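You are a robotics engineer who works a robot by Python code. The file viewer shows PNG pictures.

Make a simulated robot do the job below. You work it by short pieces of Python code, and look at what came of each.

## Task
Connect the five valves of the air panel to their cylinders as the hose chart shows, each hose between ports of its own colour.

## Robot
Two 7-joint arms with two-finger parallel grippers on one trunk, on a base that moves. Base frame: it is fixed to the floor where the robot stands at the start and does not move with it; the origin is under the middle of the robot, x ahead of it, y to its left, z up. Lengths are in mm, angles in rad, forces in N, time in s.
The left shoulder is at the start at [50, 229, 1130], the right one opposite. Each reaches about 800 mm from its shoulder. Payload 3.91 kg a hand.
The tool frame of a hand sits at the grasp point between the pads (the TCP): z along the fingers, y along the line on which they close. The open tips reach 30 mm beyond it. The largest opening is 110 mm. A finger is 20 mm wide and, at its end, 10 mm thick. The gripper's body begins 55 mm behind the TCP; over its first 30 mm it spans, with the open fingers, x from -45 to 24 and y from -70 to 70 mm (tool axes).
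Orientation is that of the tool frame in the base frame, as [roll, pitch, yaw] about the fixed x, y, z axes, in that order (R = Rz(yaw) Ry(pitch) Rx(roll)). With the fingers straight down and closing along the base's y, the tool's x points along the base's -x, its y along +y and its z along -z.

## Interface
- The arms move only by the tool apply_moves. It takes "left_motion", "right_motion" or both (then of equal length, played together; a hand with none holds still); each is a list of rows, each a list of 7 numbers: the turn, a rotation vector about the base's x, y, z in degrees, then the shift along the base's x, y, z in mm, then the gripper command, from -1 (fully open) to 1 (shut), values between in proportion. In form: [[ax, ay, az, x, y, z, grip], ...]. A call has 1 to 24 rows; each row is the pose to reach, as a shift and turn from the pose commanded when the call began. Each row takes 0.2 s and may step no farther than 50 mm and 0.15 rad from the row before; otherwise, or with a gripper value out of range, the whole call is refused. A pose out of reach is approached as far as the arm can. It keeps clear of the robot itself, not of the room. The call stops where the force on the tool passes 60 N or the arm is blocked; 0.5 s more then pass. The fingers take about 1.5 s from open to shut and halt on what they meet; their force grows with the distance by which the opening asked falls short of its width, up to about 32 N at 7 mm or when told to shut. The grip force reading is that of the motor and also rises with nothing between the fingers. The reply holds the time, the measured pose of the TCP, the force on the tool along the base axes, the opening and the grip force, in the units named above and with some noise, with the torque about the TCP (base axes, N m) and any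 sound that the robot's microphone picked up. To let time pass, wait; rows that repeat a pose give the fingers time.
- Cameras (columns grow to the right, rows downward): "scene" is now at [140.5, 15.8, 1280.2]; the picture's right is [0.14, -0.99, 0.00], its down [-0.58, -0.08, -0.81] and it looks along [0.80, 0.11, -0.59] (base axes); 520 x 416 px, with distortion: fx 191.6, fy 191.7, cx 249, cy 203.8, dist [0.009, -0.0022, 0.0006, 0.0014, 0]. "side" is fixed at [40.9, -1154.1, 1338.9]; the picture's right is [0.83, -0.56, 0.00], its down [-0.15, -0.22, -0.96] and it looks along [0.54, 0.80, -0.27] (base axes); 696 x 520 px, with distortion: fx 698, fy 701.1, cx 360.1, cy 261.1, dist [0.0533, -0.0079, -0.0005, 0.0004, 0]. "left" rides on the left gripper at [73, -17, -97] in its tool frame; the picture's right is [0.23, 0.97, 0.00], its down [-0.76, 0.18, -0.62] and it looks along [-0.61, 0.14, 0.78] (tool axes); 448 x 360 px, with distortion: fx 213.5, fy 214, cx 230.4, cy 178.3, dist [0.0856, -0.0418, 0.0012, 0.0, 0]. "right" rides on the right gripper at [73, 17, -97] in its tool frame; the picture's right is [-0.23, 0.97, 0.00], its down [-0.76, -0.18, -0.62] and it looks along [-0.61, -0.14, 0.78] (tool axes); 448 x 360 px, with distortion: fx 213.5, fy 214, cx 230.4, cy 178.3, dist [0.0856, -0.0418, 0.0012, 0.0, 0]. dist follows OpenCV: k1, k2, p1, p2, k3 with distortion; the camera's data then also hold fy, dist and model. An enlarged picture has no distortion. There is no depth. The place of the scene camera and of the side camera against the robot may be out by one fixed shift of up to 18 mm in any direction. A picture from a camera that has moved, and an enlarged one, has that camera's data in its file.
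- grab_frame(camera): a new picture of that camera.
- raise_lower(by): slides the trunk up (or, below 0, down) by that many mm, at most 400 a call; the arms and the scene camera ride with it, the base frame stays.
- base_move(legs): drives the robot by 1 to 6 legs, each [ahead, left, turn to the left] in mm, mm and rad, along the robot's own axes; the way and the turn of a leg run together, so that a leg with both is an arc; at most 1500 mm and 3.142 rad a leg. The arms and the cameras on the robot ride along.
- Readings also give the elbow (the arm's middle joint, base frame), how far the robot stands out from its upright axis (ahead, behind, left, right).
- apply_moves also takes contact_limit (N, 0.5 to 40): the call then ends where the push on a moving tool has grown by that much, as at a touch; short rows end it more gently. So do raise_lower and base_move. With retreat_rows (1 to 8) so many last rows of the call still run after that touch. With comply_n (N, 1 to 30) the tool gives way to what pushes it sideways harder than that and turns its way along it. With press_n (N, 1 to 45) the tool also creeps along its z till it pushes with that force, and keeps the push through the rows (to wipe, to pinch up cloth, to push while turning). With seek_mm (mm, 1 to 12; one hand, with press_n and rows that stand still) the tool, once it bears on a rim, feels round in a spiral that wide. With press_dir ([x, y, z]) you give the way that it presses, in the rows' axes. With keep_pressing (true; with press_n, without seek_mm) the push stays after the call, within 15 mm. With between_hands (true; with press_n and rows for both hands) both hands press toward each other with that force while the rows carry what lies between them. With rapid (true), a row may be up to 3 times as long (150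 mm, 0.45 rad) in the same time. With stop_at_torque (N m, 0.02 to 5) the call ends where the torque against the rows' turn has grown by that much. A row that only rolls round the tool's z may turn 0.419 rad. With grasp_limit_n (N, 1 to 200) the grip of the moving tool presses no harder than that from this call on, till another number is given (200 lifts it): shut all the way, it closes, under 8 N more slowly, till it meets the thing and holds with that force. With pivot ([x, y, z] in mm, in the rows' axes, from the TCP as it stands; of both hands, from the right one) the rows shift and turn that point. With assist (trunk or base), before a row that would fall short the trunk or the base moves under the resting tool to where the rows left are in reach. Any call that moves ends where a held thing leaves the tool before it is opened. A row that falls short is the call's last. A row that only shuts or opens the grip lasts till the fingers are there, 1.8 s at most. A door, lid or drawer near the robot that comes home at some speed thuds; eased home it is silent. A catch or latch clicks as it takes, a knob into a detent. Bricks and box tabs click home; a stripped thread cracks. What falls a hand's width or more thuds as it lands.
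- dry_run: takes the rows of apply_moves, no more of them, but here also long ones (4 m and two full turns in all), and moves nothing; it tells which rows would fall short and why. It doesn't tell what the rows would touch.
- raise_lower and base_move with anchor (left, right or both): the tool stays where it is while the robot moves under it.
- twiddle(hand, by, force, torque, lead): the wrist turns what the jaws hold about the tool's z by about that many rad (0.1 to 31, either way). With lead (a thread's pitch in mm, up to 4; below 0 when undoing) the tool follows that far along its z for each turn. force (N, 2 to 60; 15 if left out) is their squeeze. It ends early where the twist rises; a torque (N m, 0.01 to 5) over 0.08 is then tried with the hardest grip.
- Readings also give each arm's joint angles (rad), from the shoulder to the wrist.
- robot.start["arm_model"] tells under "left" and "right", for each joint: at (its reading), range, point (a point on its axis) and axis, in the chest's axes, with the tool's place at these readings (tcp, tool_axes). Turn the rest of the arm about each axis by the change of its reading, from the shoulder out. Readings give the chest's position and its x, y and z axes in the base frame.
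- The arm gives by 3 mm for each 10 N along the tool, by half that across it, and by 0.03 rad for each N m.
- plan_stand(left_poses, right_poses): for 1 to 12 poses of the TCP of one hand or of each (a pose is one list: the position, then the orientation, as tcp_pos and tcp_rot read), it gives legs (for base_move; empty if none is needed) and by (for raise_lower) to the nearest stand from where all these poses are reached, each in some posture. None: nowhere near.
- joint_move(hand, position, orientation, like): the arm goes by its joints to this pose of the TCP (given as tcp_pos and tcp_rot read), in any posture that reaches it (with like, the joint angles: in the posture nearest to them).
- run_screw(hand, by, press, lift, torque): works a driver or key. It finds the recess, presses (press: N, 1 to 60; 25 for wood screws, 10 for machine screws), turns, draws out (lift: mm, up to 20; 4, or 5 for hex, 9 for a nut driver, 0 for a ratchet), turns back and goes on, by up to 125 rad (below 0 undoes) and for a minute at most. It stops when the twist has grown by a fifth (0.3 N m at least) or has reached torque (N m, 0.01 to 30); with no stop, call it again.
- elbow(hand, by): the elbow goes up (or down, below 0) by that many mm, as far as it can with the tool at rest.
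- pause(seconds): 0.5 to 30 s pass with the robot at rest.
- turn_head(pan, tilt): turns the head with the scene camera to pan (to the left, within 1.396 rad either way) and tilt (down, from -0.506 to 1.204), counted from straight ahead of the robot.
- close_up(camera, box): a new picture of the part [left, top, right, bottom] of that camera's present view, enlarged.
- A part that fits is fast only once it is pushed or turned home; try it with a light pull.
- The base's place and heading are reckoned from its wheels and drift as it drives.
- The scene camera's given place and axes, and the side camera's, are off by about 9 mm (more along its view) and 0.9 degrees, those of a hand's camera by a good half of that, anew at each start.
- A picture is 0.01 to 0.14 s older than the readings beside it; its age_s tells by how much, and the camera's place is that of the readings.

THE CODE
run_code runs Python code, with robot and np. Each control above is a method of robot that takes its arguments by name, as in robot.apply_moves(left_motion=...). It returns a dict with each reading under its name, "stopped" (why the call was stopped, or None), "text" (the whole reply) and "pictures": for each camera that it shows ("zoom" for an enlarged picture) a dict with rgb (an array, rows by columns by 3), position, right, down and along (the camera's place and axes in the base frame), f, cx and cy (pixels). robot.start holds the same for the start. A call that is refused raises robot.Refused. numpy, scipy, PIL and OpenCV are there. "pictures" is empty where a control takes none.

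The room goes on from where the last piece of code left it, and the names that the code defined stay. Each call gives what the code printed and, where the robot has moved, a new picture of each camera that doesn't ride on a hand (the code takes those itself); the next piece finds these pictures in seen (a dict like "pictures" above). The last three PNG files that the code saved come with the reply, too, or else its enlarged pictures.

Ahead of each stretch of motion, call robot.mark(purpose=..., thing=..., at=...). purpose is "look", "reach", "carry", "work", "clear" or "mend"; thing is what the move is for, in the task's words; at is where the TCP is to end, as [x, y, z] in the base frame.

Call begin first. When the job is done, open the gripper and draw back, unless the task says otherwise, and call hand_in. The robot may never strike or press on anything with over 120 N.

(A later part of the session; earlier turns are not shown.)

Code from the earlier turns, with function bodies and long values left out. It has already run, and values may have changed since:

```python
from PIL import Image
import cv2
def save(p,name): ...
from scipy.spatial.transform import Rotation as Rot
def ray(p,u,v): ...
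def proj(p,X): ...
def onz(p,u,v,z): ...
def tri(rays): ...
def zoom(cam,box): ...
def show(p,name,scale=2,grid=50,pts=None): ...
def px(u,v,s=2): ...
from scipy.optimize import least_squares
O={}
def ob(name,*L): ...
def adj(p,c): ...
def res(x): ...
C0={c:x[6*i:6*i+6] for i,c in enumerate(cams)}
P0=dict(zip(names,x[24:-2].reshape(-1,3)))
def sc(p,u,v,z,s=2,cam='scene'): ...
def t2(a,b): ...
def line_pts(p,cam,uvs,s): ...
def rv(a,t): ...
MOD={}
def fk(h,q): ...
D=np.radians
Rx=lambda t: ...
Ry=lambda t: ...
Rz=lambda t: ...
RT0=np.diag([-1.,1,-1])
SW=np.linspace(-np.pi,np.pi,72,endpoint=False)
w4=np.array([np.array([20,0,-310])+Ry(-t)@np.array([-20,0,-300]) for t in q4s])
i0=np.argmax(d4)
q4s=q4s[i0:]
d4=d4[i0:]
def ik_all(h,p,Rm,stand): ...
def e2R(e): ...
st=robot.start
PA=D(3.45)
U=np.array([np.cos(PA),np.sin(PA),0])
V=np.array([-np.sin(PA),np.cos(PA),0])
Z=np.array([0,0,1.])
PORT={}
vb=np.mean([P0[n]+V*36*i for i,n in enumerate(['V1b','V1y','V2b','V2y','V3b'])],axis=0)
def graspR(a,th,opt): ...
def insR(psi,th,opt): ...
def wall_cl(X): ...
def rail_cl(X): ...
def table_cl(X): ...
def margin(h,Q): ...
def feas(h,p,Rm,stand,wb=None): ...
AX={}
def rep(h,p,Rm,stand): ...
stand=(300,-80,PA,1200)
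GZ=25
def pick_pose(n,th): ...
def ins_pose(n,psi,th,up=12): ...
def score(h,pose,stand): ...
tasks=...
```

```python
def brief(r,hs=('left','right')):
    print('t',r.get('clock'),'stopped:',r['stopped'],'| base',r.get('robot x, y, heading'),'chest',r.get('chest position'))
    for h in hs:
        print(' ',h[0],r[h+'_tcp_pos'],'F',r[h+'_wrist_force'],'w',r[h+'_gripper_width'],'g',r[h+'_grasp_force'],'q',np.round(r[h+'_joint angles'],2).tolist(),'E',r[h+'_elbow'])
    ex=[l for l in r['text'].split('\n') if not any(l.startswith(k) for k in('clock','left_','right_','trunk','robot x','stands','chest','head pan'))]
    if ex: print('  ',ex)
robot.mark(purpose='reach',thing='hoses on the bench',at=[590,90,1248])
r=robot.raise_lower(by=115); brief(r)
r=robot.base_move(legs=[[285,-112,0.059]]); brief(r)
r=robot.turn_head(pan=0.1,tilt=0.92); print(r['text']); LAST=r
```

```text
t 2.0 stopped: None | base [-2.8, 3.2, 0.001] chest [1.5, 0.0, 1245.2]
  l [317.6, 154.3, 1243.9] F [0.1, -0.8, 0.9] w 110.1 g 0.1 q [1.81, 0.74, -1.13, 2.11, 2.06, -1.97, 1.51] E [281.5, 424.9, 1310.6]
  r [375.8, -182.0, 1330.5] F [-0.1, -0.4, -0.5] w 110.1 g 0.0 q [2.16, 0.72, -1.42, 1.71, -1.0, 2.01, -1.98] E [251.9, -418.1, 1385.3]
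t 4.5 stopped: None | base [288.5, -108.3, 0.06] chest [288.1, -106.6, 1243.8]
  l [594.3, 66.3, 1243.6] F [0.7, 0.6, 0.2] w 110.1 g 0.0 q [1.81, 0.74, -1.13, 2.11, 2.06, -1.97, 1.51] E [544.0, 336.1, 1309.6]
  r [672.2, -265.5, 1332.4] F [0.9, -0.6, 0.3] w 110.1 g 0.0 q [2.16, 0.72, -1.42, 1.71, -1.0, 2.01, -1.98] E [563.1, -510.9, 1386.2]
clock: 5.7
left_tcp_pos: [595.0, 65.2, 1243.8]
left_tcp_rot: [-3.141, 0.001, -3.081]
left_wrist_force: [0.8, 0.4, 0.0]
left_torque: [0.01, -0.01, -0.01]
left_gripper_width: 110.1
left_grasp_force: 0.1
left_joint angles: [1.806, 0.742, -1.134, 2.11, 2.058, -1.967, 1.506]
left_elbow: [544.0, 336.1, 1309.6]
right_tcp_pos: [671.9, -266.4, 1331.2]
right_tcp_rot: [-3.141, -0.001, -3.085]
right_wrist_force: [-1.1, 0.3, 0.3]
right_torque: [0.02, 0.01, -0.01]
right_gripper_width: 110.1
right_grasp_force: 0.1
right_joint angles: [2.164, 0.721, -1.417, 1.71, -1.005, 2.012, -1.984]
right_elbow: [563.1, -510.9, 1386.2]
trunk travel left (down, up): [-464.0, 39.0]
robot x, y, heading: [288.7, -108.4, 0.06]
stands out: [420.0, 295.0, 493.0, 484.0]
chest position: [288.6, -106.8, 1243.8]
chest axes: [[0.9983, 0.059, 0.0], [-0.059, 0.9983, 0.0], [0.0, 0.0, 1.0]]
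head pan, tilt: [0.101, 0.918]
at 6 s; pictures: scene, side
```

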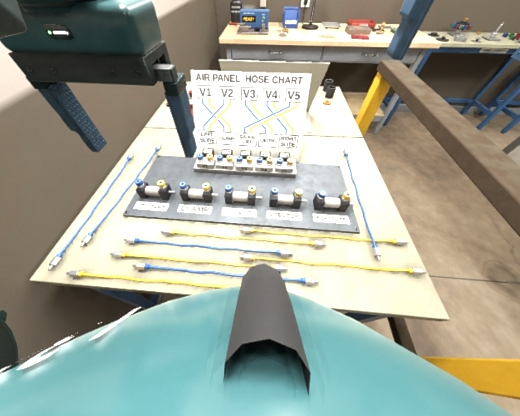

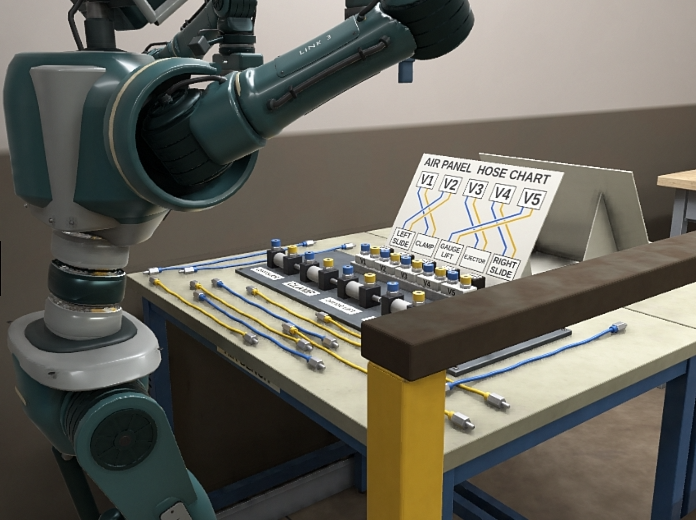

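```python
def pw(cam):
    return robot.grab_frame(camera=cam)['pictures'][cam]
def zoom_at(cam,X,half=None,base=None):
    p=base if base is not None else pw(cam); h,w=p['rgb'].shape[:2]
    u,v=proj(p,X); hw=half or w/12; hh=hw*h/w
    u=min(max(u,hw),w-hw); v=min(max(v,hh),h-hh)
    return zoom(cam,[round(u-hw),round(v-hh),round(u+hw),round(v+hh)])
def find_port(p,X,col,tol=14,dbg=False):
    """centre of the pale ring enclosed by the coloured collar, nearest to X's image"""
    im=p['rgb'].astype(np.float32); R_,G_,B_=im[...,0],im[...,1],im[...,2]
    m=((B_-R_)/(B_+R_+20)>0.12) if col=='b' else ((R_-B_)/(B_+R_+20)>0.17)
    inv=(~m).astype(np.uint8); n,lab,stt,cen=cv2.connectedComponentsWithStats(inv,connectivity=4)
    uv=proj(p,X); dist=np.linalg.norm(np.array(X)-p['position']); s=p['f']/((np.array(X)-p['position'])@p['along'])
    best=None
    for i in range(1,n):
        w=max(stt[i,2],stt[i,3])/s
        if 8<w<22 and stt[i,4]>0.45*stt[i,2]*stt[i,3]:
            d=np.linalg.norm(cen[i]-uv)/s
            if d<tol and (best is None or d<best[0]): best=(d,cen[i],w)
    return None if best is None else best[1]
S1=pw('scene'); print({a:b for a,b in S1.items() if a!='rgb'})
OB1={}
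for n,X in PORT.items():
    z=zoom_at('scene',X,base=S1); uv=find_port(z,X,n[-1],tol=25)
    if uv is not None: OB1[n]=(z,uv); print(n,onz(z,*uv,925.4)-X, onz(adj(z,C0['scene']),*uv,925.4)-X)
t1=zoom_at('scene',(P0['H5R']+P0['H4L'])/2+[20,0,0],base=S1); show(t1,'a.png')
t2=zoom_at('scene',(P0['H5L']+P0['H2L'])/2+[20,0,0],base=S1); show(t2,'b.png')
t3=zoom_at('scene',(P0['H4R']+P0['H7R'])/2+[0,30,0],base=S1); show(t3,'c.png')
```

```text
{'position': array([ 408.6,  -90.5, 1364.7]), 'right': array([ 0.2, -1. ,  0. ]), 'down': array([-0.8, -0.1, -0.6]), 'along': array([ 0.6,  0.1, -0.8]), 'f': 191.6, 'cx': 249.0, 'cy': 203.8, 'fy': 191.7, 'dist': array([ 0., -0.,  0.,  0.,  0.]), 'model': 'radial', 'age_s': 0.016}
V1b [-16.6  10.7  -0.2] [-3.3  1.7 -0.2]
V1y [-16.3  10.9  -0.2] [-3.5  1.4 -0.2]
V2b [-15.6  11.3  -0.2] [-3.3  1.4 -0.2]
V2y [-14.8  11.7  -0.2] [-3.1  1.3 -0.2]
V3b [-14.7  11.7  -0.2] [-3.5  0.9 -0.2]
V4b [-13.7  12.1  -0.2] [-3.6  0.5 -0.2]
V5b [-12.8  12.7  -0.2] [-3.8  0.3 -0.2]
LSb [-16.5   7.4   0.1] [-3.2  2.   0.1]
LSy [-15.6   7.8   0.1] [-3.2  1.3  0.1]
CLb [-14.6   8.4   0.1] [-3.3  1.   0.1]
CLy [-13.7   9.    0.1] [-3.3  0.7  0.1]
GLb [-12.8   9.8   0.1] [-3.5  0.6  0.1]
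GLy [-11.7  10.5   0.1] [-3.4  0.6  0.1]
EJb [-10.8  11.3   0.1] [-3.4  0.7  0.1]
EJy [-9.7 12.2  0.1] [-3.4  0.9  0.1]
RSb [-8.9 13.2  0.1] [-3.6  1.4  0.1]
RSy [-7.9 14.   0.1] [-3.6  1.9  0.1]
at 6 s; pictures: a.png, b.png, c.png
```

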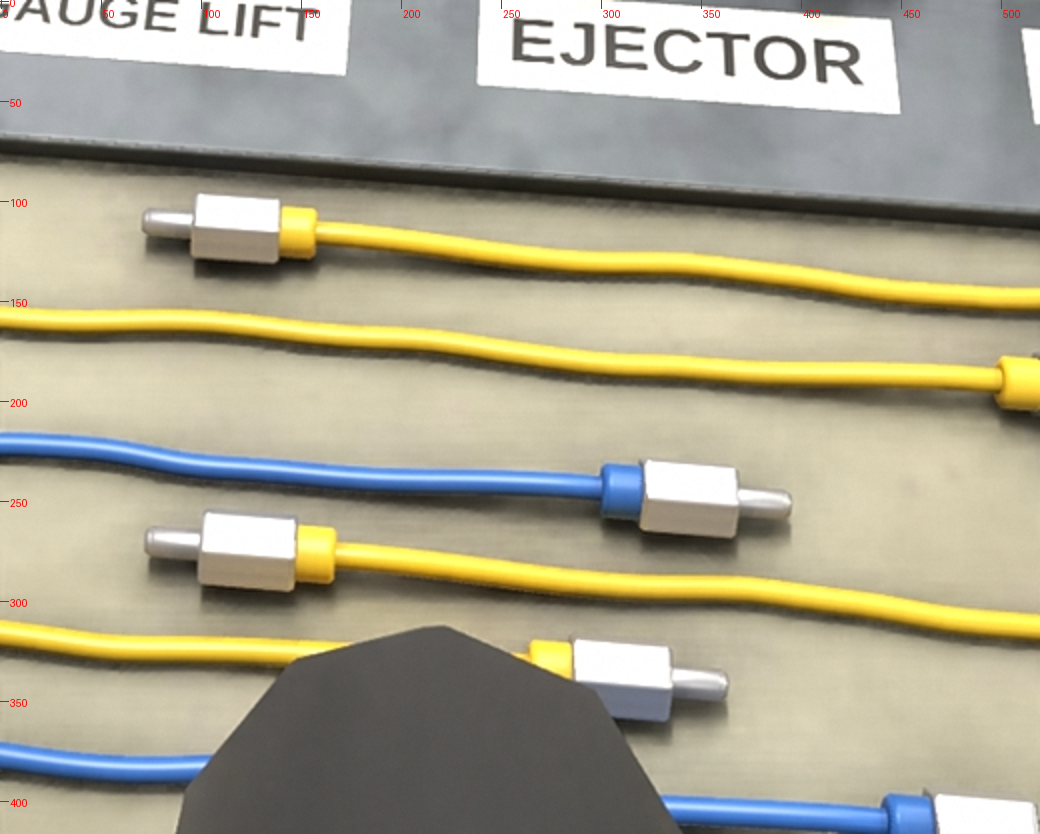

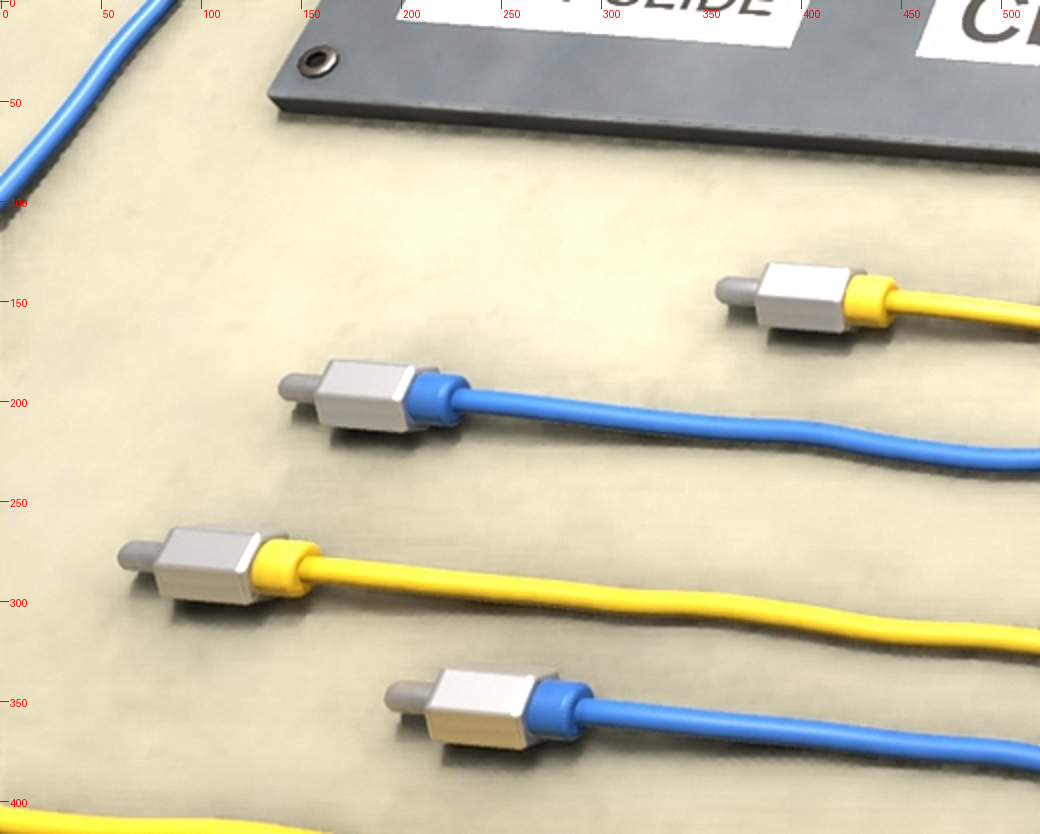

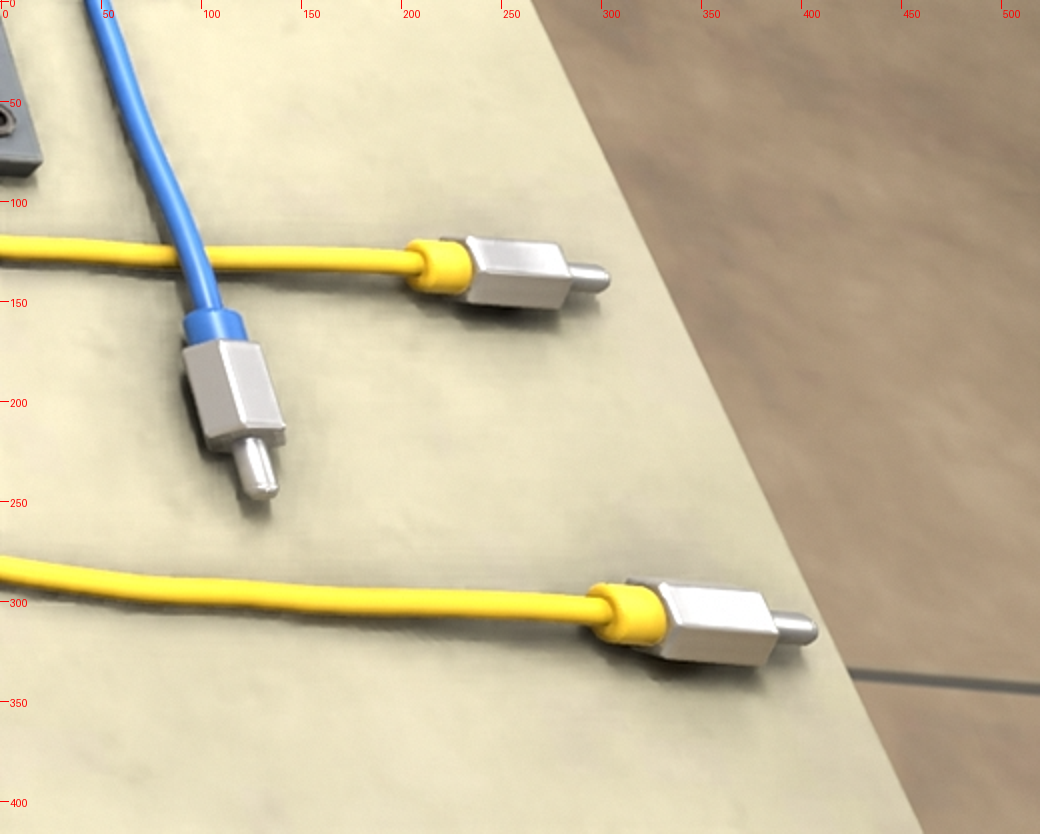

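```python
from scipy.optimize import minimize
from scipy.ndimage import gaussian_filter, map_coordinates
for i in range(3):
    r=robot.grab_frame(camera='left'); p=r['pictures']['left']; print(p['position'].tolist(),p['along'].tolist(),[k for k in r if k not in('pictures','text')][:6])
DIM=dict(hl=22,af=17,sl=13,sr=3.5,cl=9,cr=6.5)
def projN(p,X):
    X=np.asarray(X,float)-p['position']; c=np.c_[X@p['right'],X@p['down'],X@p['along']]
    return np.c_[p['cx']+p['f']*c[:,0]/c[:,2],p['cy']+p['f']*c[:,1]/c[:,2]]
def plug_segs(cam,c,a,n,dm=DIM):
    """visible line segments; c hex centre, a axis to tip, n normal of one flat"""
    b=np.cross(a,n); Rr=dm['af']/np.sqrt(3)-0.25; h=dm['hl']/2; v=cam-c; segs=[]
    fn=[np.cos(k*np.pi/3)*n+np.sin(k*np.pi/3)*b for k in range(6)]; vis=[(v-f*dm['af']/2)@f>0 for f in fn]
    vt=[Rr*(np.cos((k+.5)*np.pi/3)*n+np.sin((k+.5)*np.pi/3)*b) for k in range(6)]
    for k in range(6):
        v1,v2=vis[k],vis[(k+1)%6]
        if v1 or v2: segs.append((c+vt[k]-a*(h-1),c+vt[k]+a*(h-1),1.0 if v1!=v2 else 0.4))
        if vis[k]:
            for s in(1,-1): segs.append((c+vt[k]+s*a*h,c+vt[k-1]+s*a*h,0.6))
    w=np.cross(a,v); w/=np.linalg.norm(w); ca=v@a/np.linalg.norm(v); sa=np.sqrt(1-ca*ca); t=np.cross(w,a)
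    hid=max(0,-ca/sa*8.0); hid2=max(0,ca/sa*6)
    for s in(1,-1):
        if hid<dm['sl']-3: segs.append((c+a*(h+hid)+s*w*dm['sr'],c+a*(h+dm['sl']-1.5)+s*w*dm['sr'],0.8))
        if hid2<dm['cl']-2: segs.append((c-a*(h+hid2)+s*w*dm['cr'],c-a*(h+dm['cl']-.5)+s*w*dm['cr'],0.8))
    # end arcs on the silhouette
    sg=-1 if ca>0 else 1
    if hid<dm['sl']:
        arc=[c+a*(h+dm['sl']-0.3)+(dm['sr']-.5)*(np.cos(u)*w+sg*np.sin(u)*t) for u in np.linspace(.3,np.pi-.3,5)]
        segs+=[(arc[i],arc[i+1],0.25) for i in range(4)]
    return segs
def grads(p,sg):
    lab=cv2.cvtColor(p['rgb'],cv2.COLOR_RGB2LAB).astype(np.float32); lab[...,1:]*=2.5
    return [(gaussian_filter(lab[...,k],sg,order=(0,1)),gaussian_filter(lab[...,k],sg,order=(1,0))) for k in range(3)]
def edge_score(p,G,segs,mask=None):
    A=np.array([s[0] for s in segs]);B=np.array([s[1] for s in segs]);W=np.array([s[2] for s in segs])
    a=projN(p,A);b=projN(p,B); t=np.linspace(.05,.95,10); pts=a[:,None]+(b-a)[:,None]*t[None,:,None]
    d=b-a; d/=np.linalg.norm(d,axis=1)[:,None]+1e-9; co=[pts[...,1].ravel(),pts[...,0].ravel()]; tot=0
    for gx,gy in G:
        g=-map_coordinates(gx,co,order=1).reshape(len(a),-1)*d[:,1:2]+map_coordinates(gy,co,order=1).reshape(len(a),-1)*d[:,0:1]; tot=tot+g*g
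    return float((np.sqrt(np.sqrt(tot)).mean(1)*W).sum()/W.sum())
def fit_lying(p,c0,a0,rng=6,dm=DIM):
    yaw0=np.arctan2(a0[1],a0[0]); s=p['f']/((c0-p['position'])@p['along'])
    def mk(x):
        y=yaw0+x[2]/30; return c0+[x[0],x[1],0],np.array([np.cos(y),np.sin(y),0])
    G=grads(p,max(1.0,s*0.7)); f=lambda x:-edge_score(p,G,plug_segs(p['position'],*mk(x),Z,dm))
    g=np.arange(-rng,rng+.1,1.5); x=min(([i,j,0] for i in g for j in g),key=f)
    for sg in(0.7,0.3):
        G=grads(p,max(0.9,s*sg)); x=minimize(f,x,method='Nelder-Mead',options=dict(initial_simplex=np.array(x)+np.r_[np.zeros((1,3)),np.eye(3)*.7],xatol=.03,fatol=1e-4)).x
    return mk(x)
def crop_overlay(p,c,segsl,size=260,mm=32):
    s=p['f']/((c-p['position'])@p['along']); uv=projN(p,[c])[0]; k=size/(2*mm*s)
    M=np.array([[k,0,size/2-k*uv[0]],[0,k,size/2-k*uv[1]]]); im=cv2.warpAffine(p['rgb'],M,(size,size),flags=cv2.INTER_CUBIC)
    for s_ in segsl:
        q=(projN(p,[s_[0],s_[1]])@M[:,:2].T+M[:,2])*16; cv2.line(im,tuple(q[0].astype(int).tolist()),tuple(q[1].astype(int).tolist()),(255,0,0),1,cv2.LINE_AA,4)
    return im
def sheet(ims,name,cols=4):
    ims=list(ims)
    while len(ims)%cols and len(ims)>cols: ims.append(np.zeros_like(ims[0]))
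    Image.fromarray(np.vstack([np.hstack(ims[i:i+cols]) for i in range(0,len(ims),cols)])).save(name)
PL={};ims=[];OBP={}
for n in AX:
    if n in('H1R','H3R'): continue
    z=adj(zoom_at('scene',P0[n],base=S1),C0['scene']); c,a=fit_lying(z,P0[n]+[-3,1,0],AX[n],rng=6); PL[n]=(c,a); OBP[n]=z
    print(n,c,c-P0[n],np.degrees(np.arctan2(a[1],a[0])).round(1)); ims.append(crop_overlay(z,c,plug_segs(z['position'],c,a,Z),200))
sheet(ims,'a.png',6)
```

```text
[523.8, 43.0, 1341.3] [0.5984, 0.1774, -0.7813] ['stopped', 'taken']
[523.8, 43.0, 1341.3] [0.5984, 0.1774, -0.7813] ['stopped', 'taken']
[523.8, 43.0, 1341.3] [0.5984, 0.1774, -0.7813] ['stopped', 'taken']
H1L [505.4 376.4 857.5] [-3.3 -1.9  0. ] 94.0
H2L [548.5 215.9 857.7] [-2.7 -0.8  0. ] 93.6
H2R [ 575.8 -226.2  857.6] [-1.8  2.6  0. ] -86.4
H3L [570.9 294.9 857.6] [-2.9 -1.   0. ] 93.9
H4L [615.1 -62.1 857.9] [-1.8  0.8  0. ] 93.7
H4R [ 642.4 -501.3  857.9] [-1.6  6.   0. ] -86.8
H5L [616.7 281.3 857.9] [-2.4 -0.2  0. ] 93.6
H5R [ 642.6 -161.6  857.7] [-2.6  2.2  0. ] -87.6
H6L [658.2 187.2 857.8] [-2.6  0.2  0. ] 93.6
H6R [ 684.2 -255.   857.7] [-2.7  3.3  0. ] -88.0
H7L [698.2 -46.3 857.9] [-2.5  1.   0. ] 94.5
H7R [ 725.4 -486.1  857.9] [-2.  6.  0.] -86.8
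H8N [ 682.  -415.1  857.7] [-2.3  1.7  0. ] -178.5
H8F [1125.  -398.9  857.5] [-7.9  3.6  0. ] 2.3
H9N [599.5 414.7 857.7] [-4.   1.6  0. ] 177.4
H9F [1045.7  396.5  857.7] [-6.1  2.6  0. ] -2.9
H10N [527.  455.5 857.7] [-4.9  1.4  0. ] -176.3
H10F [972.8 485.6 857.7] [-5.5  3.   0. ] 3.5
at 6 s; pictures: a.png
```

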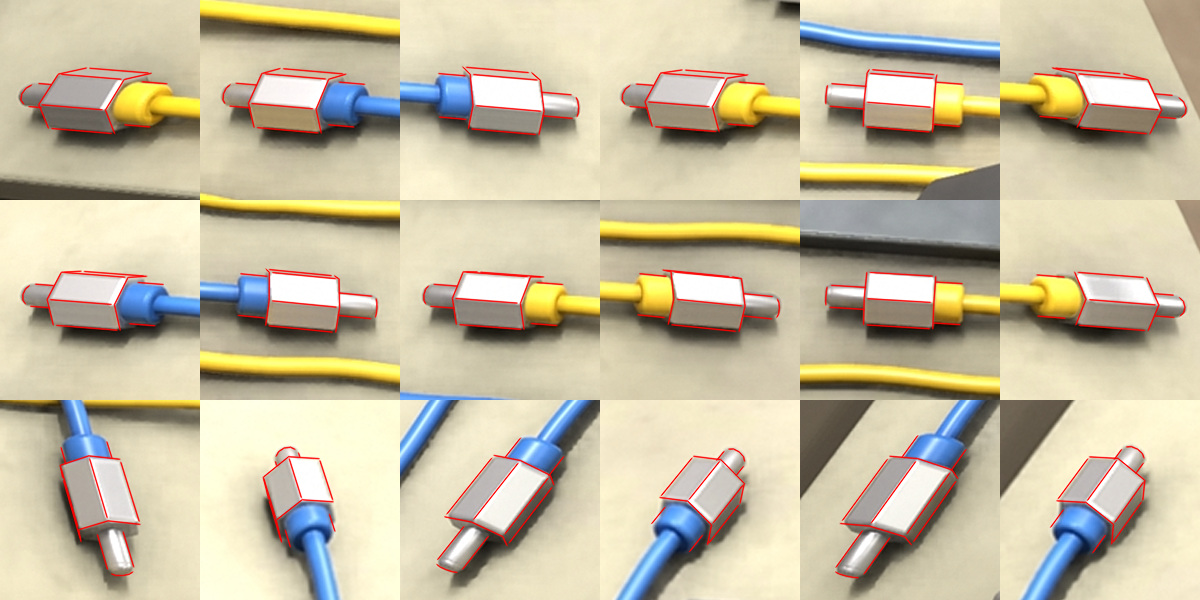

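```python
CM={'left':dict(p=np.array([73,-17,-97.])),'right':dict(p=np.array([73,17,-97.]))}
def camR(p): return np.c_[p['right'],p['down'],p['along']]
HP={h:pw(h) for h in('left','right')}
for h in HP:
    Rt=e2R(LAST[h+'_tcp_rot']); print(h,(Rt.T@camR(HP[h])).round(4).tolist(),(Rt.T@(HP[h]['position']-LAST[h+'_tcp_pos'])).tolist())
    Rt=e2R(st[h+'_tcp_rot']); p=st['pictures'][h]; print(h,(Rt.T@camR(p)).round(4).tolist(),(Rt.T@(p['position']-st[h+'_tcp_pos'])).tolist())
ims=[];FT={}
for h in HP:
    Rt=e2R(LAST[h+'_tcp_rot']); T=np.array(LAST[h+'_tcp_pos'])
    for s in(-1,1):
        X=T+Rt@[0,55*s,22]; z=zoom_at(h,X,half=45,base=HP[h]); FT[h,s]=z
        im=z['rgb'].astype(float); im=(255*(im/255)**0.6).astype(np.uint8).copy()
        pts=projN(z,[T+Rt@[a,55*s,b] for a,b in[(-10,5),(-10,30),(10,30),(10,5)]])
        cv2.polylines(im,[(pts*16).astype(np.int32)],False,(255,0,0),1,cv2.LINE_AA,4); ims.append(im); print(h,s,pts.round(1).tolist(),im.shape)
sheet(ims,'a.png',2)
Image.fromarray(np.hstack([HP[h]['rgb'] for h in HP])).save('b.png')
```

```text
left [[0.2261, -0.7616, -0.6073], [0.9741, 0.1765, 0.1413], [-0.0004, -0.6235, 0.7818]] [72.31613341770222, -17.905525115435847, -97.5617702681414]
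left [[0.226, -0.7634, -0.6051], [0.9741, 0.1761, 0.1417], [-0.0017, -0.6214, 0.7835]] [71.99460502130015, -16.89640652902495, -97.80070702317502]
right [[-0.2255, -0.7611, -0.6081], [0.9743, -0.1783, -0.138], [-0.0033, -0.6236, 0.7818]] [72.10246637780561, 16.040613471339896, -97.73747010077795]
right [[-0.2251, -0.7616, -0.6078], [0.9743, -0.1778, -0.138], [-0.0031, -0.6233, 0.7821]] [73.14467758171304, 15.955061054317495, -97.39872775462847]
left -1 [[178.4, 322.9], [241.5, 217.1], [240.8, 78.9], [170.9, 172.1]] (358, 448, 3)
left 1 [[231.3, 314.3], [183.2, 200.9], [243.9, 90.0], [305.7, 197.3]] (358, 448, 3)
right -1 [[219.5, 314.9], [266.7, 200.1], [205.8, 87.2], [144.8, 195.7]] (358, 448, 3)
right 1 [[270.3, 321.6], [205.0, 216.7], [206.7, 77.9], [279.4, 170.2]] (358, 448, 3)
at 6 s; pictures: a.png, b.png
```

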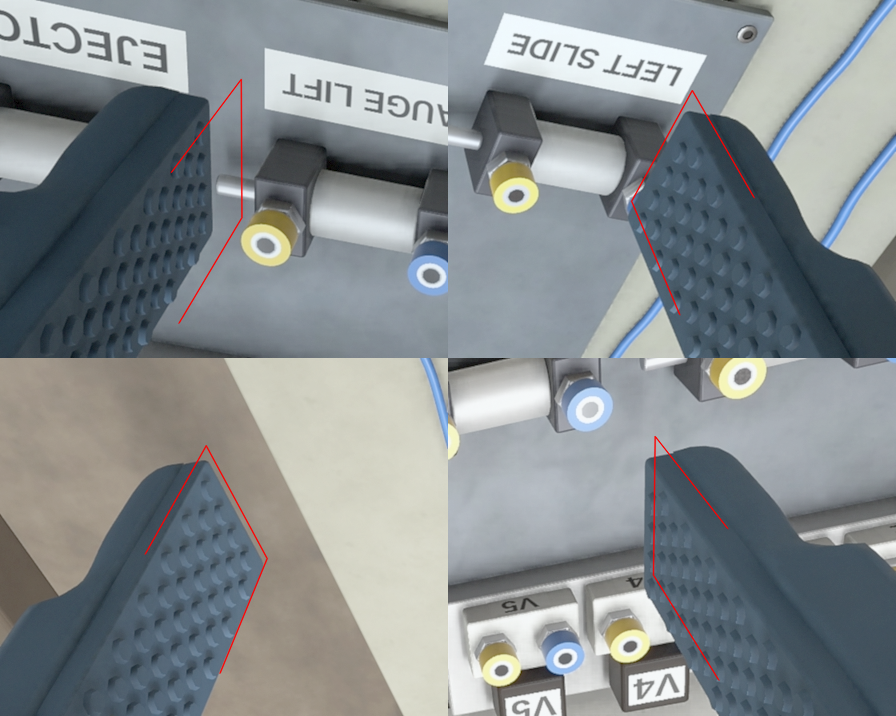

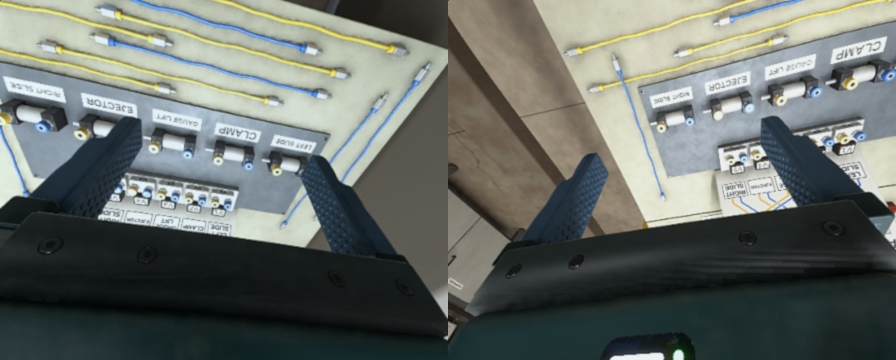

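```python
PAIRS={'left':[],'right':[]}
def addpair(h,p,r): PAIRS[h].append((e2R(r[h+'_tcp_rot']).T@camR(p),e2R(r[h+'_tcp_rot']).T@(p['position']-np.array(r[h+'_tcp_pos']))))
for h in HP: addpair(h,HP[h],LAST); addpair(h,st['pictures'][h],st)
def mount(h):
    s=1 if h=='left' else -1
    al=np.array([-.6073,.1402*s,.7820]); al/=np.linalg.norm(al); ri=np.array([.1402*s,.6073,0]); ri/=np.linalg.norm(ri)
    R0=np.c_[ri,np.cross(al,ri),al]
    Rm=Rot.from_matrix([R0]*2+[a for a,b in PAIRS[h]]).mean().as_matrix()
    t=np.mean([np.array([72.7,-16.8*s,-97.3])]*2+[b for a,b in PAIRS[h]],axis=0)
    return Rm,t
def tool_of(h,p):
    Rm,t=mount(h); Rc=Rot.from_matrix(camR(p)).as_matrix(); Rt=Rc@Rm.T; return p['position']-Rt@t,Rt
def meta(p): return {k:v for k,v in p.items() if k!='rgb'}
def adjc(p,c):
    q=dict(p); Rc=camR(p); R2=Rc@Rot.from_rotvec(c[3:]).as_matrix()
    q['position']=np.array(p['position'])+Rc@c[:3]; q['right'],q['down'],q['along']=R2.T; return q
CAL={k:np.zeros(6) for k in('scene','left','right')}
MAP={**{n:PORT[n]+[-3.4,1,0] for n in PORT},**{n:(PL[n][0] if n in PL else P0[n]+[-2.5,1.5,0]) for n in AX}}
OBS=[]  # (cam, stand index, picture meta, uv, landmark, sigma mm)
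for n,(z,uv) in OB1.items(): OBS.append(('scene',1,meta(z),uv,n,.25))
for n,z in OBP.items():
    zz=zoom_at('scene',P0[n],base=S1); OBS.append(('scene',1,meta(zz),projN(z,[PL[n][0]])[0],n,.35))
for n in O:
    for c,p,uv in O[n]:
        if n in MAP: OBS.append((c,0,meta(p),np.array(uv),n,.5 if n in PORT else .8))
TIPS=[('left',-1,-1,(209,97)),('left',-1,1,(212,239)),('left',1,-1,(240,109)),('left',1,1,(179,226)),('right',-1,-1,(207,100)),('right',-1,1,(265,205)),('right',1,-1,(198,101)),('right',1,1,(197,238))]
def visible(h,base,X):
    T,Rt=tool_of(h,base); c=(X-base['position'])@camR(base)
    if c[2]<30: return False
    uv=proj(base,X); return 8<uv[0]<440 and 8<uv[1]<235
def see_ports(h,base,names,stand,tol=8,store=True):
    out={}
    for n in names:
        if not visible(h,base,MAP[n]): continue
        pc=adjc(base,CAL[h]); u,v=proj(pc,MAP[n]); d=np.linalg.norm(MAP[n]-base['position']); hw=max(37,213*30/d)
        u=min(max(u,hw),448-hw); v=min(max(v,hw*.8),360-hw*.8)
        z=zoom(h,[round(u-hw),round(v-hw*.8),round(u+hw),round(v+hw*.8)]); zc=adjc(z,CAL[h]); uv=find_port(zc,MAP[n],n[-1],tol=tol)
        if uv is not None:
            out[n]=(z,uv,onz(zc,*uv,MAP[n][2]))
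            if store: OBS.append((h,stand,meta(z),uv,n,.25))
    return out
ims=[]
for h in HP:
    o=see_ports(h,HP[h],PORT,1,tol=14); print(h,{n:(v[2]-MAP[n])[:2].round(1).tolist() for n,v in o.items()})
    for n in AX:
        if n in {'left':('H1L','H3L','H5L','H6L','H7L','H9N','H10N','H5R','H4L','H3R','H1R','H6R'),'right':('H4R','H7R','H8N','H6R','H5R','H7L','H4L','H3R','H8F')}[h] and visible(h,HP[h],MAP[n]):
            z=zoom_at(h,MAP[n],base=HP[h]); c,a=fit_lying(z,MAP[n],AX[n],rng=9); print(h,n,(c-MAP[n]))
            OBS.append((h,1,meta(z),projN(z,[c])[0],n,.4)); ims.append(crop_overlay(z,c,plug_segs(z['position'],c,a,Z),180))
sheet(ims,'a.png',6)
```

```text
left {'V1b': [-1.1, -4.0], 'V1y': [-0.8, -4.1], 'V2b': [-0.4, -4.2], 'V2y': [-0.1, -4.3], 'V3b': [0.5, -4.4], 'V3y': [0.9, -4.5], 'V4b': [1.2, -4.6], 'V4y': [1.6, -5.0], 'V5b': [2.9, -3.9], 'LSy': [-0.6, -5.0], 'CLb': [0.1, -5.0], 'CLy': [0.9, -4.9], 'GLb': [1.5, -4.9], 'GLy': [2.3, -5.0], 'EJy': [3.6, -5.7], 'RSb': [4.4, -6.2]}
left H1L [-0.7 -6.4  0. ]
left H3L [-0.4 -5.6  0. ]
left H3R [ 2.2 -5.4  0. ]
left H4L [ 1.4 -5.6  0. ]
left H5L [-0.5 -5.8  0. ]
left H5R [ 2.3 -6.3  0. ]
left H6L [-0.1 -5.4  0. ]
left H6R [ 3.2 -7.2  0. ]
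left H7L [ 1.8 -5.3  0. ]
left H9N [-1.1 -7.2  0. ]
left H10N [-0.9 -7.5  0. ]
right {'V1b': [0.7, -4.6], 'V1y': [0.6, -4.5], 'V2b': [0.4, -4.6], 'V4y': [-0.2, -4.2], 'V5b': [-0.1, -3.9], 'V5y': [-0.5, -3.7], 'CLy': [2.4, -4.3], 'GLb': [2.2, -3.9], 'GLy': [2.1, -3.5], 'EJb': [1.8, -2.8], 'EJy': [1.7, -2.1], 'RSb': [1.5, -1.3], 'RSy': [1.3, -0.6]}
right H4R [ 2.7 -0.3  0. ]
right H5R [ 3.5 -1.8  0. ]
right H6R [ 3.2 -1.6  0. ]
right H7L [ 3.2 -3.   0. ]
right H7R [ 2.2 -0.5  0. ]
right H8N [ 2.6 -0.5  0. ]
right H8F [-2.2 -1.8  0. ]
at 6 s; pictures: a.png
```

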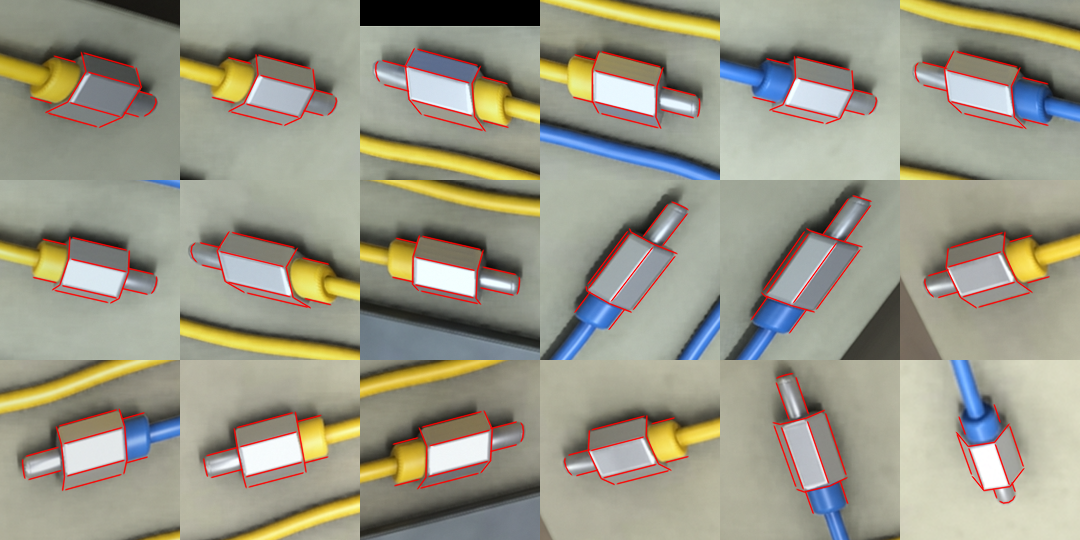

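```python
TIPOBS=[]
for h,s,sx,uv in TIPS:
    TIPOBS.append((h,meta(FT[h,s]),np.array(uv,float),(sx,s*55.0)))
def normxy(p,uv): return np.array([(uv[0]-p['cx'])/p['f'],(uv[1]-p['cy'])/p['f']])
DRIFT={0:np.zeros(3),1:np.zeros(3)}
CAL.update(scene0=np.zeros(6),side=np.zeros(6))
PRIOR={'scene':(10,.012),'scene0':(10,.012),'side':(12,.012),'left':(3,.006),'right':(3,.006)}
EXTRA=[]   # (landmark, stand, xyz with nan for unknown, sigma)
def toMap(X,s):
    d=DRIFT[s]; return (np.asarray(X)-[700,0,0])@Rz(d[2]).T+[700+d[0],d[1],0]
def toRep(X,s):
    d=DRIFT[s]; return (np.asarray(X)-[700+d[0],d[1],0])@Rz(d[2])+[700,0,0]
def BA(verbose=True):
    global ZP
    cn=list(PRIOR); ss=[s for s in DRIFT if s!=1]; ln=[n for n in MAP]; li={n:i for i,n in enumerate(ln)}
    ci=np.array([cn.index('scene0' if (o[0]=='scene' and o[1]==0) else o[0]) for o in OBS]); si=np.array([(ss.index(o[1])+1 if o[1]!=1 else 0) for o in OBS])
    Rc=np.array([camR(o[2]) for o in OBS]); pc=np.array([o[2]['position'] for o in OBS]); xy=np.array([normxy(o[2],o[3]) for o in OBS]); L=np.array([li[o[4]] for o in OBS]); sg=np.array([o[5] for o in OBS])
    isP=np.array([n in PORT for n in ln]); isH=np.array([n in AX for n in ln]); nc=len(cn)*6; ns=len(ss)*3
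    tips=[]
    for h,p,uv,(sx,y) in TIPOBS:
        Rm,t=mount(h); tips.append((cn.index(h),Rm,t,normxy(p,uv),sx,y))
    X0=np.array([MAP[n] for n in ln]); vn=[f'V{i//2+1}'+'by'[i%2] for i in range(10)]; vi=[li[n] for n in vn]; bi=[li[n+'b'] for n in('LS','CL','GL','EJ','RS')]; yi=[li[n+'y'] for n in('LS','CL','GL','EJ','RS')]
    def res(x,parts=False):
        C=x[:nc].reshape(-1,6); Dd=np.r_[np.zeros((1,3)),x[nc:nc+ns].reshape(-1,3)]; X=x[nc+ns:-4].reshape(-1,3); zP,zH,tw,tz=x[-4:]
        dR=Rot.from_rotvec(C[:,3:]).as_matrix(); d=Dd[si]; Y=X[L]-np.c_[700+d[:,0],d[:,1],0*d[:,0]]; c_,s_=np.cos(d[:,2]),np.sin(d[:,2])
        Y=np.c_[c_*Y[:,0]+s_*Y[:,1]+700,-s_*Y[:,0]+c_*Y[:,1],Y[:,2]]
        c=np.einsum('nji,nj->ni',Rc,Y-pc)-C[ci,:3]; c=np.einsum('nji,nj->ni',dR[ci],c)
        e=(c[:,:2]-xy*c[:,2:3]); r=[(e/sg[:,None]).ravel()]
        et=[]
        for k,Rm,t,m,sx,y in tips:
            c2=dR[k].T@(Rm.T@(np.array([sx*tw,y,tz])-t)-C[k,:3]); et+=list(c2[:2]-m*c2[2])
        r+=[np.array(et)/.5,[(tw-10)/.5,(tz-30)/.3],(X[isP,2]-zP)/.1,(X[isH,2]-zH)/.2,((X-X0)/50).ravel(),np.diff(X[vi],2,axis=0).ravel()/.05,np.diff(X[bi],2,axis=0).ravel()/.05,np.diff(X[yi]-X[bi],axis=0).ravel()/.05]
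        r+=[(C[i,:3]/PRIOR[k][0]) for i,k in enumerate(cn)]+[(C[i,3:]/PRIOR[k][1]) for i,k in enumerate(cn)]+[(Dd[1:]/[8,8,.01]).ravel()]
        for n,s,P,sig_ in EXTRA:
            dd=Dd[ss.index(s)+1 if s!=1 else 0]; Yr=(X[li[n]]-[700+dd[0],dd[1],0])@Rz(dd[2])+[700,0,0]; r.append(np.nan_to_num(Yr-P)/sig_)
        return (e,np.array(et)) if parts else np.concatenate(r)
    x0=np.r_[np.concatenate([CAL[k] for k in cn]),np.concatenate([DRIFT[s] for s in ss]),X0.ravel(),X0[isP,2].mean(),X0[isH,2].mean(),10,30]
    sol=least_squares(res,x0,x_scale='jac',loss='soft_l1',f_scale=2.0,max_nfev=40); x=sol.x
    for i,k in enumerate(cn): CAL[k]=x[6*i:6*i+6]
    for i,s in enumerate(ss): DRIFT[s]=x[nc+3*i:nc+3*i+3]
    X=x[nc+ns:-4].reshape(-1,3)
    for n in ln: MAP[n]=X[li[n]].copy()
    cov=np.linalg.pinv(sol.jac.T@sol.jac); sd=np.sqrt(np.diag(cov)); e,et=res(x,True)
    if verbose:
        for i,k in enumerate(cn): print(k,CAL[k][:3],np.degrees(CAL[k][3:]).round(2).tolist(),'rms',np.sqrt(np.mean(e[ci==i]**2)).round(2),(ci==i).sum(),'sd',sd[6*i:6*i+3])
        print('tips',et.round(1),'z/tip',x[-4:],'sd',sd[-4:],{s:(DRIFT[s]*[1,1,57.3]).round(2).tolist() for s in ss}); print('shift',(X-X0)[isP].mean(0),'GLb',MAP['GLb'],'sd',sd[nc+ns+3*li['GLb']:][:3])
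        bad=[(OBS[i][0],OBS[i][1],OBS[i][4],e[i].round(1).tolist()) for i in np.where(np.linalg.norm(e,axis=1)>4*sg)[0]]; print('outliers',bad)
BA()
```

```text
scene [ 7.6 -3.3  2.9] [-0.02, 0.54, 0.45] rms 0.13 35 sd [0.7 0.6 0.6]
scene0 [11.5  1.9  3.2] [0.2, 0.22, 0.34] rms 0.71 28 sd [1.4 1.1 0.9]
side [ 3.9 14.9 12.6] [0.25, -0.34, 0.01] rms 0.43 27 sd [3.1 1.6 2.5]
left [ 1.2 -3.8  4.5] [-0.14, 0.01, 0.21] rms 0.38 32 sd [0.3 0.4 0.6]
right [ 1.  -0.9 -2. ] [-0.02, -0.09, -0.39] rms 0.35 27 sd [0.3 0.4 0.6]
tips [-0.1  0.5  0.   0.1  0.1  0.3  0.2 -0.6  0.1 -0.1  0.1  0.4 -0.2 -0.1 -0.3 -0.6] z/tip [922.2 854.8  -9.8  29.9] sd [1.1 1.3 0.2 0.3] {0: [1.4, -0.79, -0.11]}
shift [-0.5 -3.  -3.3] GLb [804.5  25.5 922.1] sd [0.9 0.5 1.1]
outliers [('left', 1, 'V5b', [-1.1, -0.7])]
at 6 s; pictures: none, as the robot has not moved
```

```python
TIPOBS=[(h,p,uv,(-sx,y)) for h,p,uv,(sx,y) in TIPOBS]
BA()
from scipy.spatial.transform import Slerp
from scipy.interpolate import PchipInterpolator, CubicSpline
STAND=1
def W_(n): return toRep(MAP[n],STAND)
def sync():
    """noise-free tool poses from the hand cameras' given poses"""
    out={}
    for h in('left','right'): HP[h]=pw(h); out[h]=tool_of(h,HP[h])
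    return out
CMD=sync(); GRIP={'left':-1.,'right':-1.}
def gcmd(w): return float(np.clip(1-2*w/110.,-1,1))
def stand_of(r):
    c=r['chest position']; a=r['chest axes'][0]; return (c[0],c[1],np.arctan2(a[1],a[0]),c[2])
def traj(h,wps,step=42,rstep=0.13,n=None):
    """smooth path through waypoints [(p,R,grip)] from the commanded pose; returns dense sampler and its length in rows"""
    P=np.array([CMD[h][0]]+[w[0] for w in wps]); Rs=Rot.from_matrix([CMD[h][1]]+[w[1] for w in wps]); G=np.array([GRIP[h]]+[w[2] for w in wps],float)
    seg=np.maximum(np.linalg.norm(np.diff(P,axis=0),axis=1)/step,(Rs[1:]*Rs[:-1].inv()).magnitude()/rstep); seg=np.maximum(seg,.3); t=np.r_[0,np.cumsum(seg)]
    tt=np.linspace(0,t[-1],400); PP=PchipInterpolator(t,P)(tt); RR=Slerp(t,Rs)(tt); GG=np.interp(tt,t,G)
    c=np.r_[0,np.cumsum(np.maximum(np.maximum(np.linalg.norm(np.diff(PP,axis=0),axis=1)/step,(RR[1:]*RR[:-1].inv()).magnitude()/rstep),1e-4))]
    def samp(N):
        u=np.arange(1,N+1)/N; e=min(.45,1.2/N); v=1/(1-e)
        s=np.where(u<e,v*u*u/(2*e),np.where(u>1-e,1-v*(1-u)**2/(2*e),v*(u-e/2)))
        ti=np.clip(np.interp(s*c[-1],c,tt),0,t[-1]); return list(zip(PchipInterpolator(t,P)(ti),Slerp(t,Rs)(ti).as_matrix(),np.interp(ti,t,G)))
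    return samp,int(np.ceil(c[-1]+1.2))
def plan(left=None,right=None,step=42,rstep=0.13,n=None):
    T={h:traj(h,w,step,rstep) for h,w in(('left',left),('right',right)) if w}
    N=max([t[1] for t in T.values()]+[n or 1]); return {h:t[0](N) for h,t in T.items()}
def rows_of(h,ps):
    p0,R0=CMD[h]
    return [[float(v) for v in(*Rot.from_matrix(Rm@R0.T).as_rotvec(degrees=True),*(p-p0),g)] for p,Rm,g in ps]
def run(pl,quiet=False,**kw):
    global LAST
    N=len(next(iter(pl.values()))); nch=int(np.ceil(N/24)); sz=int(np.ceil(N/nch))
    for i in range(0,N,sz):
        r=robot.apply_moves(**{h+'_motion':rows_of(h,ps[i:i+sz]) for h,ps in pl.items()},**kw); LAST=r
        for h,ps in pl.items(): p,Rm,g=ps[i:i+sz][-1]; CMD[h]=(np.array(p),Rm); GRIP[h]=g
        if r['stopped']: break
    for h in pl:
        if 'pictures' in r and h in r['pictures']: addpair(h,r['pictures'][h],r)
    act=sync()
    if not quiet or r['stopped']:
        brief(r,list(pl))
        for h in pl: print('   err',h[0],(act[h][0]-CMD[h][0]),np.degrees(Rot.from_matrix(act[h][1]@CMD[h][1].T).as_rotvec()).round(2).tolist())
    if r['stopped']:
        for h in pl: CMD[h]=act[h]
    return r
def jac(h,q):
    p,Rm,P,A=fk(h,q); return p,Rm,np.r_[np.cross(A,p-P).T/300,A.T],P
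def track(h,q,ps,stand):
    """least-motion joint path for the poses; returns joints, errors, and elbow/wrist in the world"""
    B=Rz(stand[2]); o=np.array([stand[0],stand[1],stand[3]]); out=[]; q=np.array(q,float); lo,hi=MOD[h]['lo'],MOD[h]['hi']
    for p,Rm,g in ps:
        pt=B.T@(p-o); Rt=B.T@Rm
        for it in range(12):
            p1,R1,J,P=jac(h,q); e=np.r_[(pt-p1)/300,Rot.from_matrix(Rt@R1.T).as_rotvec()]
            if np.linalg.norm(e)<1e-3 and it>1: break
            m=np.minimum(q-lo,hi-q); w=np.clip(m/0.35,.03,1); Jw=J*w; Ji=w[:,None]*Jw.T@np.linalg.inv(Jw@Jw.T+1e-4*np.eye(6))
            push=(np.clip(.35-(q-lo),0,1)-np.clip(.35-(hi-q),0,1))*.15
            q=np.clip(q+np.clip(Ji@e+(np.eye(7)-Ji@J)@push,-.2,.2),lo,hi)
        p1,R1,P,A=fk(h,q); out.append((q.copy(),np.linalg.norm(e)*300,B@P[3]+o,B@P[5]+o,B@P[1]+o))
    return out
def hand_pts(p,Rm,h):
    s=1 if h=='left' else -1
    L=[((0,0,18),18),((0,0,-10),22),((0,0,-35),26),((-8,32,-78),36),((-8,-32,-78),36),((0,0,-120),45),((0,0,-160),45),((0,0,-190),52),((82,-19*s,-108),27)]
    return np.array([p+Rm@np.array(a,float) for a,b in L]),np.array([b for a,b in L],float)
def body_pts(h,p,Rm,tr):
    X,rr=hand_pts(p,Rm,h); q,e,E,Wr,Sh=tr
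    return np.r_[X,[Wr+(E-Wr)*t for t in(.25,.5,.75,1)],[E+(Sh-E)*t for t in(.33,.66)]],np.r_[rr,45,45,52,65,55,60]
def chart_cl(X):
    u=(X-W_('V3b'))@U; v=(X-W_('V3b'))@V; z=X[...,2]
    d=((91+(z-902)*0.59)-u)*0.86
    return np.where((np.abs(v)<260)&(z<1160),d,200)
def check(pl,q0=None,verbose=False,stand=None,dry=True):
    stand=stand or stand_of(LAST); N=len(next(iter(pl.values()))); TR={};full={}
    for h in('left','right'):
        full[h]=pl.get(h,[(CMD[h][0],CMD[h][1],0)]*N); TR[h]=track(h,(q0 or {}).get(h,LAST[h+'_joint angles']),full[h],stand)
    BP={h:[body_pts(h,full[h][i][0],full[h][i][1],TR[h][i]) for i in range(N)] for h in TR}
    dd=[(np.linalg.norm(BP['left'][i][0][:,None]-BP['right'][i][0][None],axis=2)-BP['left'][i][1][:,None]-BP['right'][i][1][None]).min() for i in range(N)]
    print(f'rows {N} arm-arm {min(dd):.0f}@{np.argmin(dd)}')
    for h in pl:
        Q=np.array([t[0] for t in TR[h]]); m=margin(h,Q); i,j=np.unravel_index(np.argmin(m),m.shape)
        Xs=np.array([b[0] for b in BP[h]]); rr=BP[h][0][1]; Xm=toMap(Xs,STAND)
        Xb=(Xs-[stand[0],stand[1],stand[3]])@Rz(stand[2]); ch=np.linalg.norm(np.maximum(np.abs(Xb-[20,0,-30])-[130,130,150],0),axis=2)-rr
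        print(f' {h[0]} err {max(t[1] for t in TR[h]):.1f} margin {m.min():.2f}(j{j+1}@{i}) wall {(wall_cl(Xm)-rr).min():.0f} rail {(rail_cl(Xm)-rr).min():.0f} chart {(chart_cl(Xs)-rr).min():.0f} chest {ch[:,:13].min():.0f} lowest {(Xs[...,2]-rr)[:,3:].min():.0f} q_end',Q[-1].round(2).tolist(),'E',TR[h][-1][2])
        if verbose:
            for t in TR[h]: print('    ',t[0].round(2).tolist(),round(t[1],1),t[2])
    if dry:
        k=max(1,int(np.ceil(N/24))); idx=list(range(N-1,-1,-k))[::-1]
        print(' dry:',robot.dry_run(**{h+'_motion':rows_of(h,[ps[i] for i in idx]) for h,ps in pl.items()})['text'])
    return {h:TR[h][-1][0] for h in TR}
ZT=lambda: np.mean([MAP[n][2] for n in AX])-8.5
def grasp(c,a,th,clear=2.0,along=0.0):
    """TCP pose with the fingertips' low corner 'clear' above the bench, centred on the hex"""
    Rm=graspR(a,D(th),'B'); corner=c+a*along+[0,0,-8.5+clear]
    t=D(th); dep=8.5-clear
    # middle of the contact line along the hex
    lo=-dep*np.tan(t); hi=min(dep/np.tan(t),20/np.cos(t)+lo)
    corner=corner-a*(lo+hi)/2
    return corner-Rm@[10,0,30],Rm
for n,th in(('H5L',30),('H5R',38)):
    p,Rm=grasp(W_(n),AX[n],th); print(n,p,Rm.T@(W_(n)-p))
```

```text
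scene [ 7.6 -3.3  2.9] [-0.02, 0.54, 0.45] rms 0.13 35 sd [0.7 0.6 0.6]
scene0 [11.5  1.9  3.2] [0.2, 0.22, 0.33] rms 0.71 28 sd [1.4 1.1 0.9]
side [ 3.9 14.9 12.5] [0.25, -0.34, 0.01] rms 0.43 27 sd [3.1 1.6 2.5]
left [ 1.2 -3.8  4.4] [-0.14, 0.01, 0.21] rms 0.38 32 sd [0.3 0.4 0.6]
right [ 1. -1. -2.] [-0.02, -0.09, -0.39] rms 0.35 27 sd [0.3 0.4 0.6]
tips [-0.1  0.3  0.   0.2  0.2  0.2  0.1 -0.4  0.  -0.3  0.2  0.6 -0.2 -0.2 -0.3 -0.5] z/tip [922.2 854.8  10.   29.9] sd [1.1 1.3 0.2 0.3] {0: [1.39, -0.8, -0.11]}
shift [-0. -0.  0.] GLb [804.5  25.5 922.2] sd [0.9 0.5 1.1]
outliers [('left', 1, 'V5b', [-1.1, -0.7])]
H5L [617.3 266.8 879.3] [ 3.5 -0.  26.2]
H5R [ 643.1 -152.2  878.1] [ 4.7  0.  25.9]
at 6 s; pictures: none, as the robot has not moved
```

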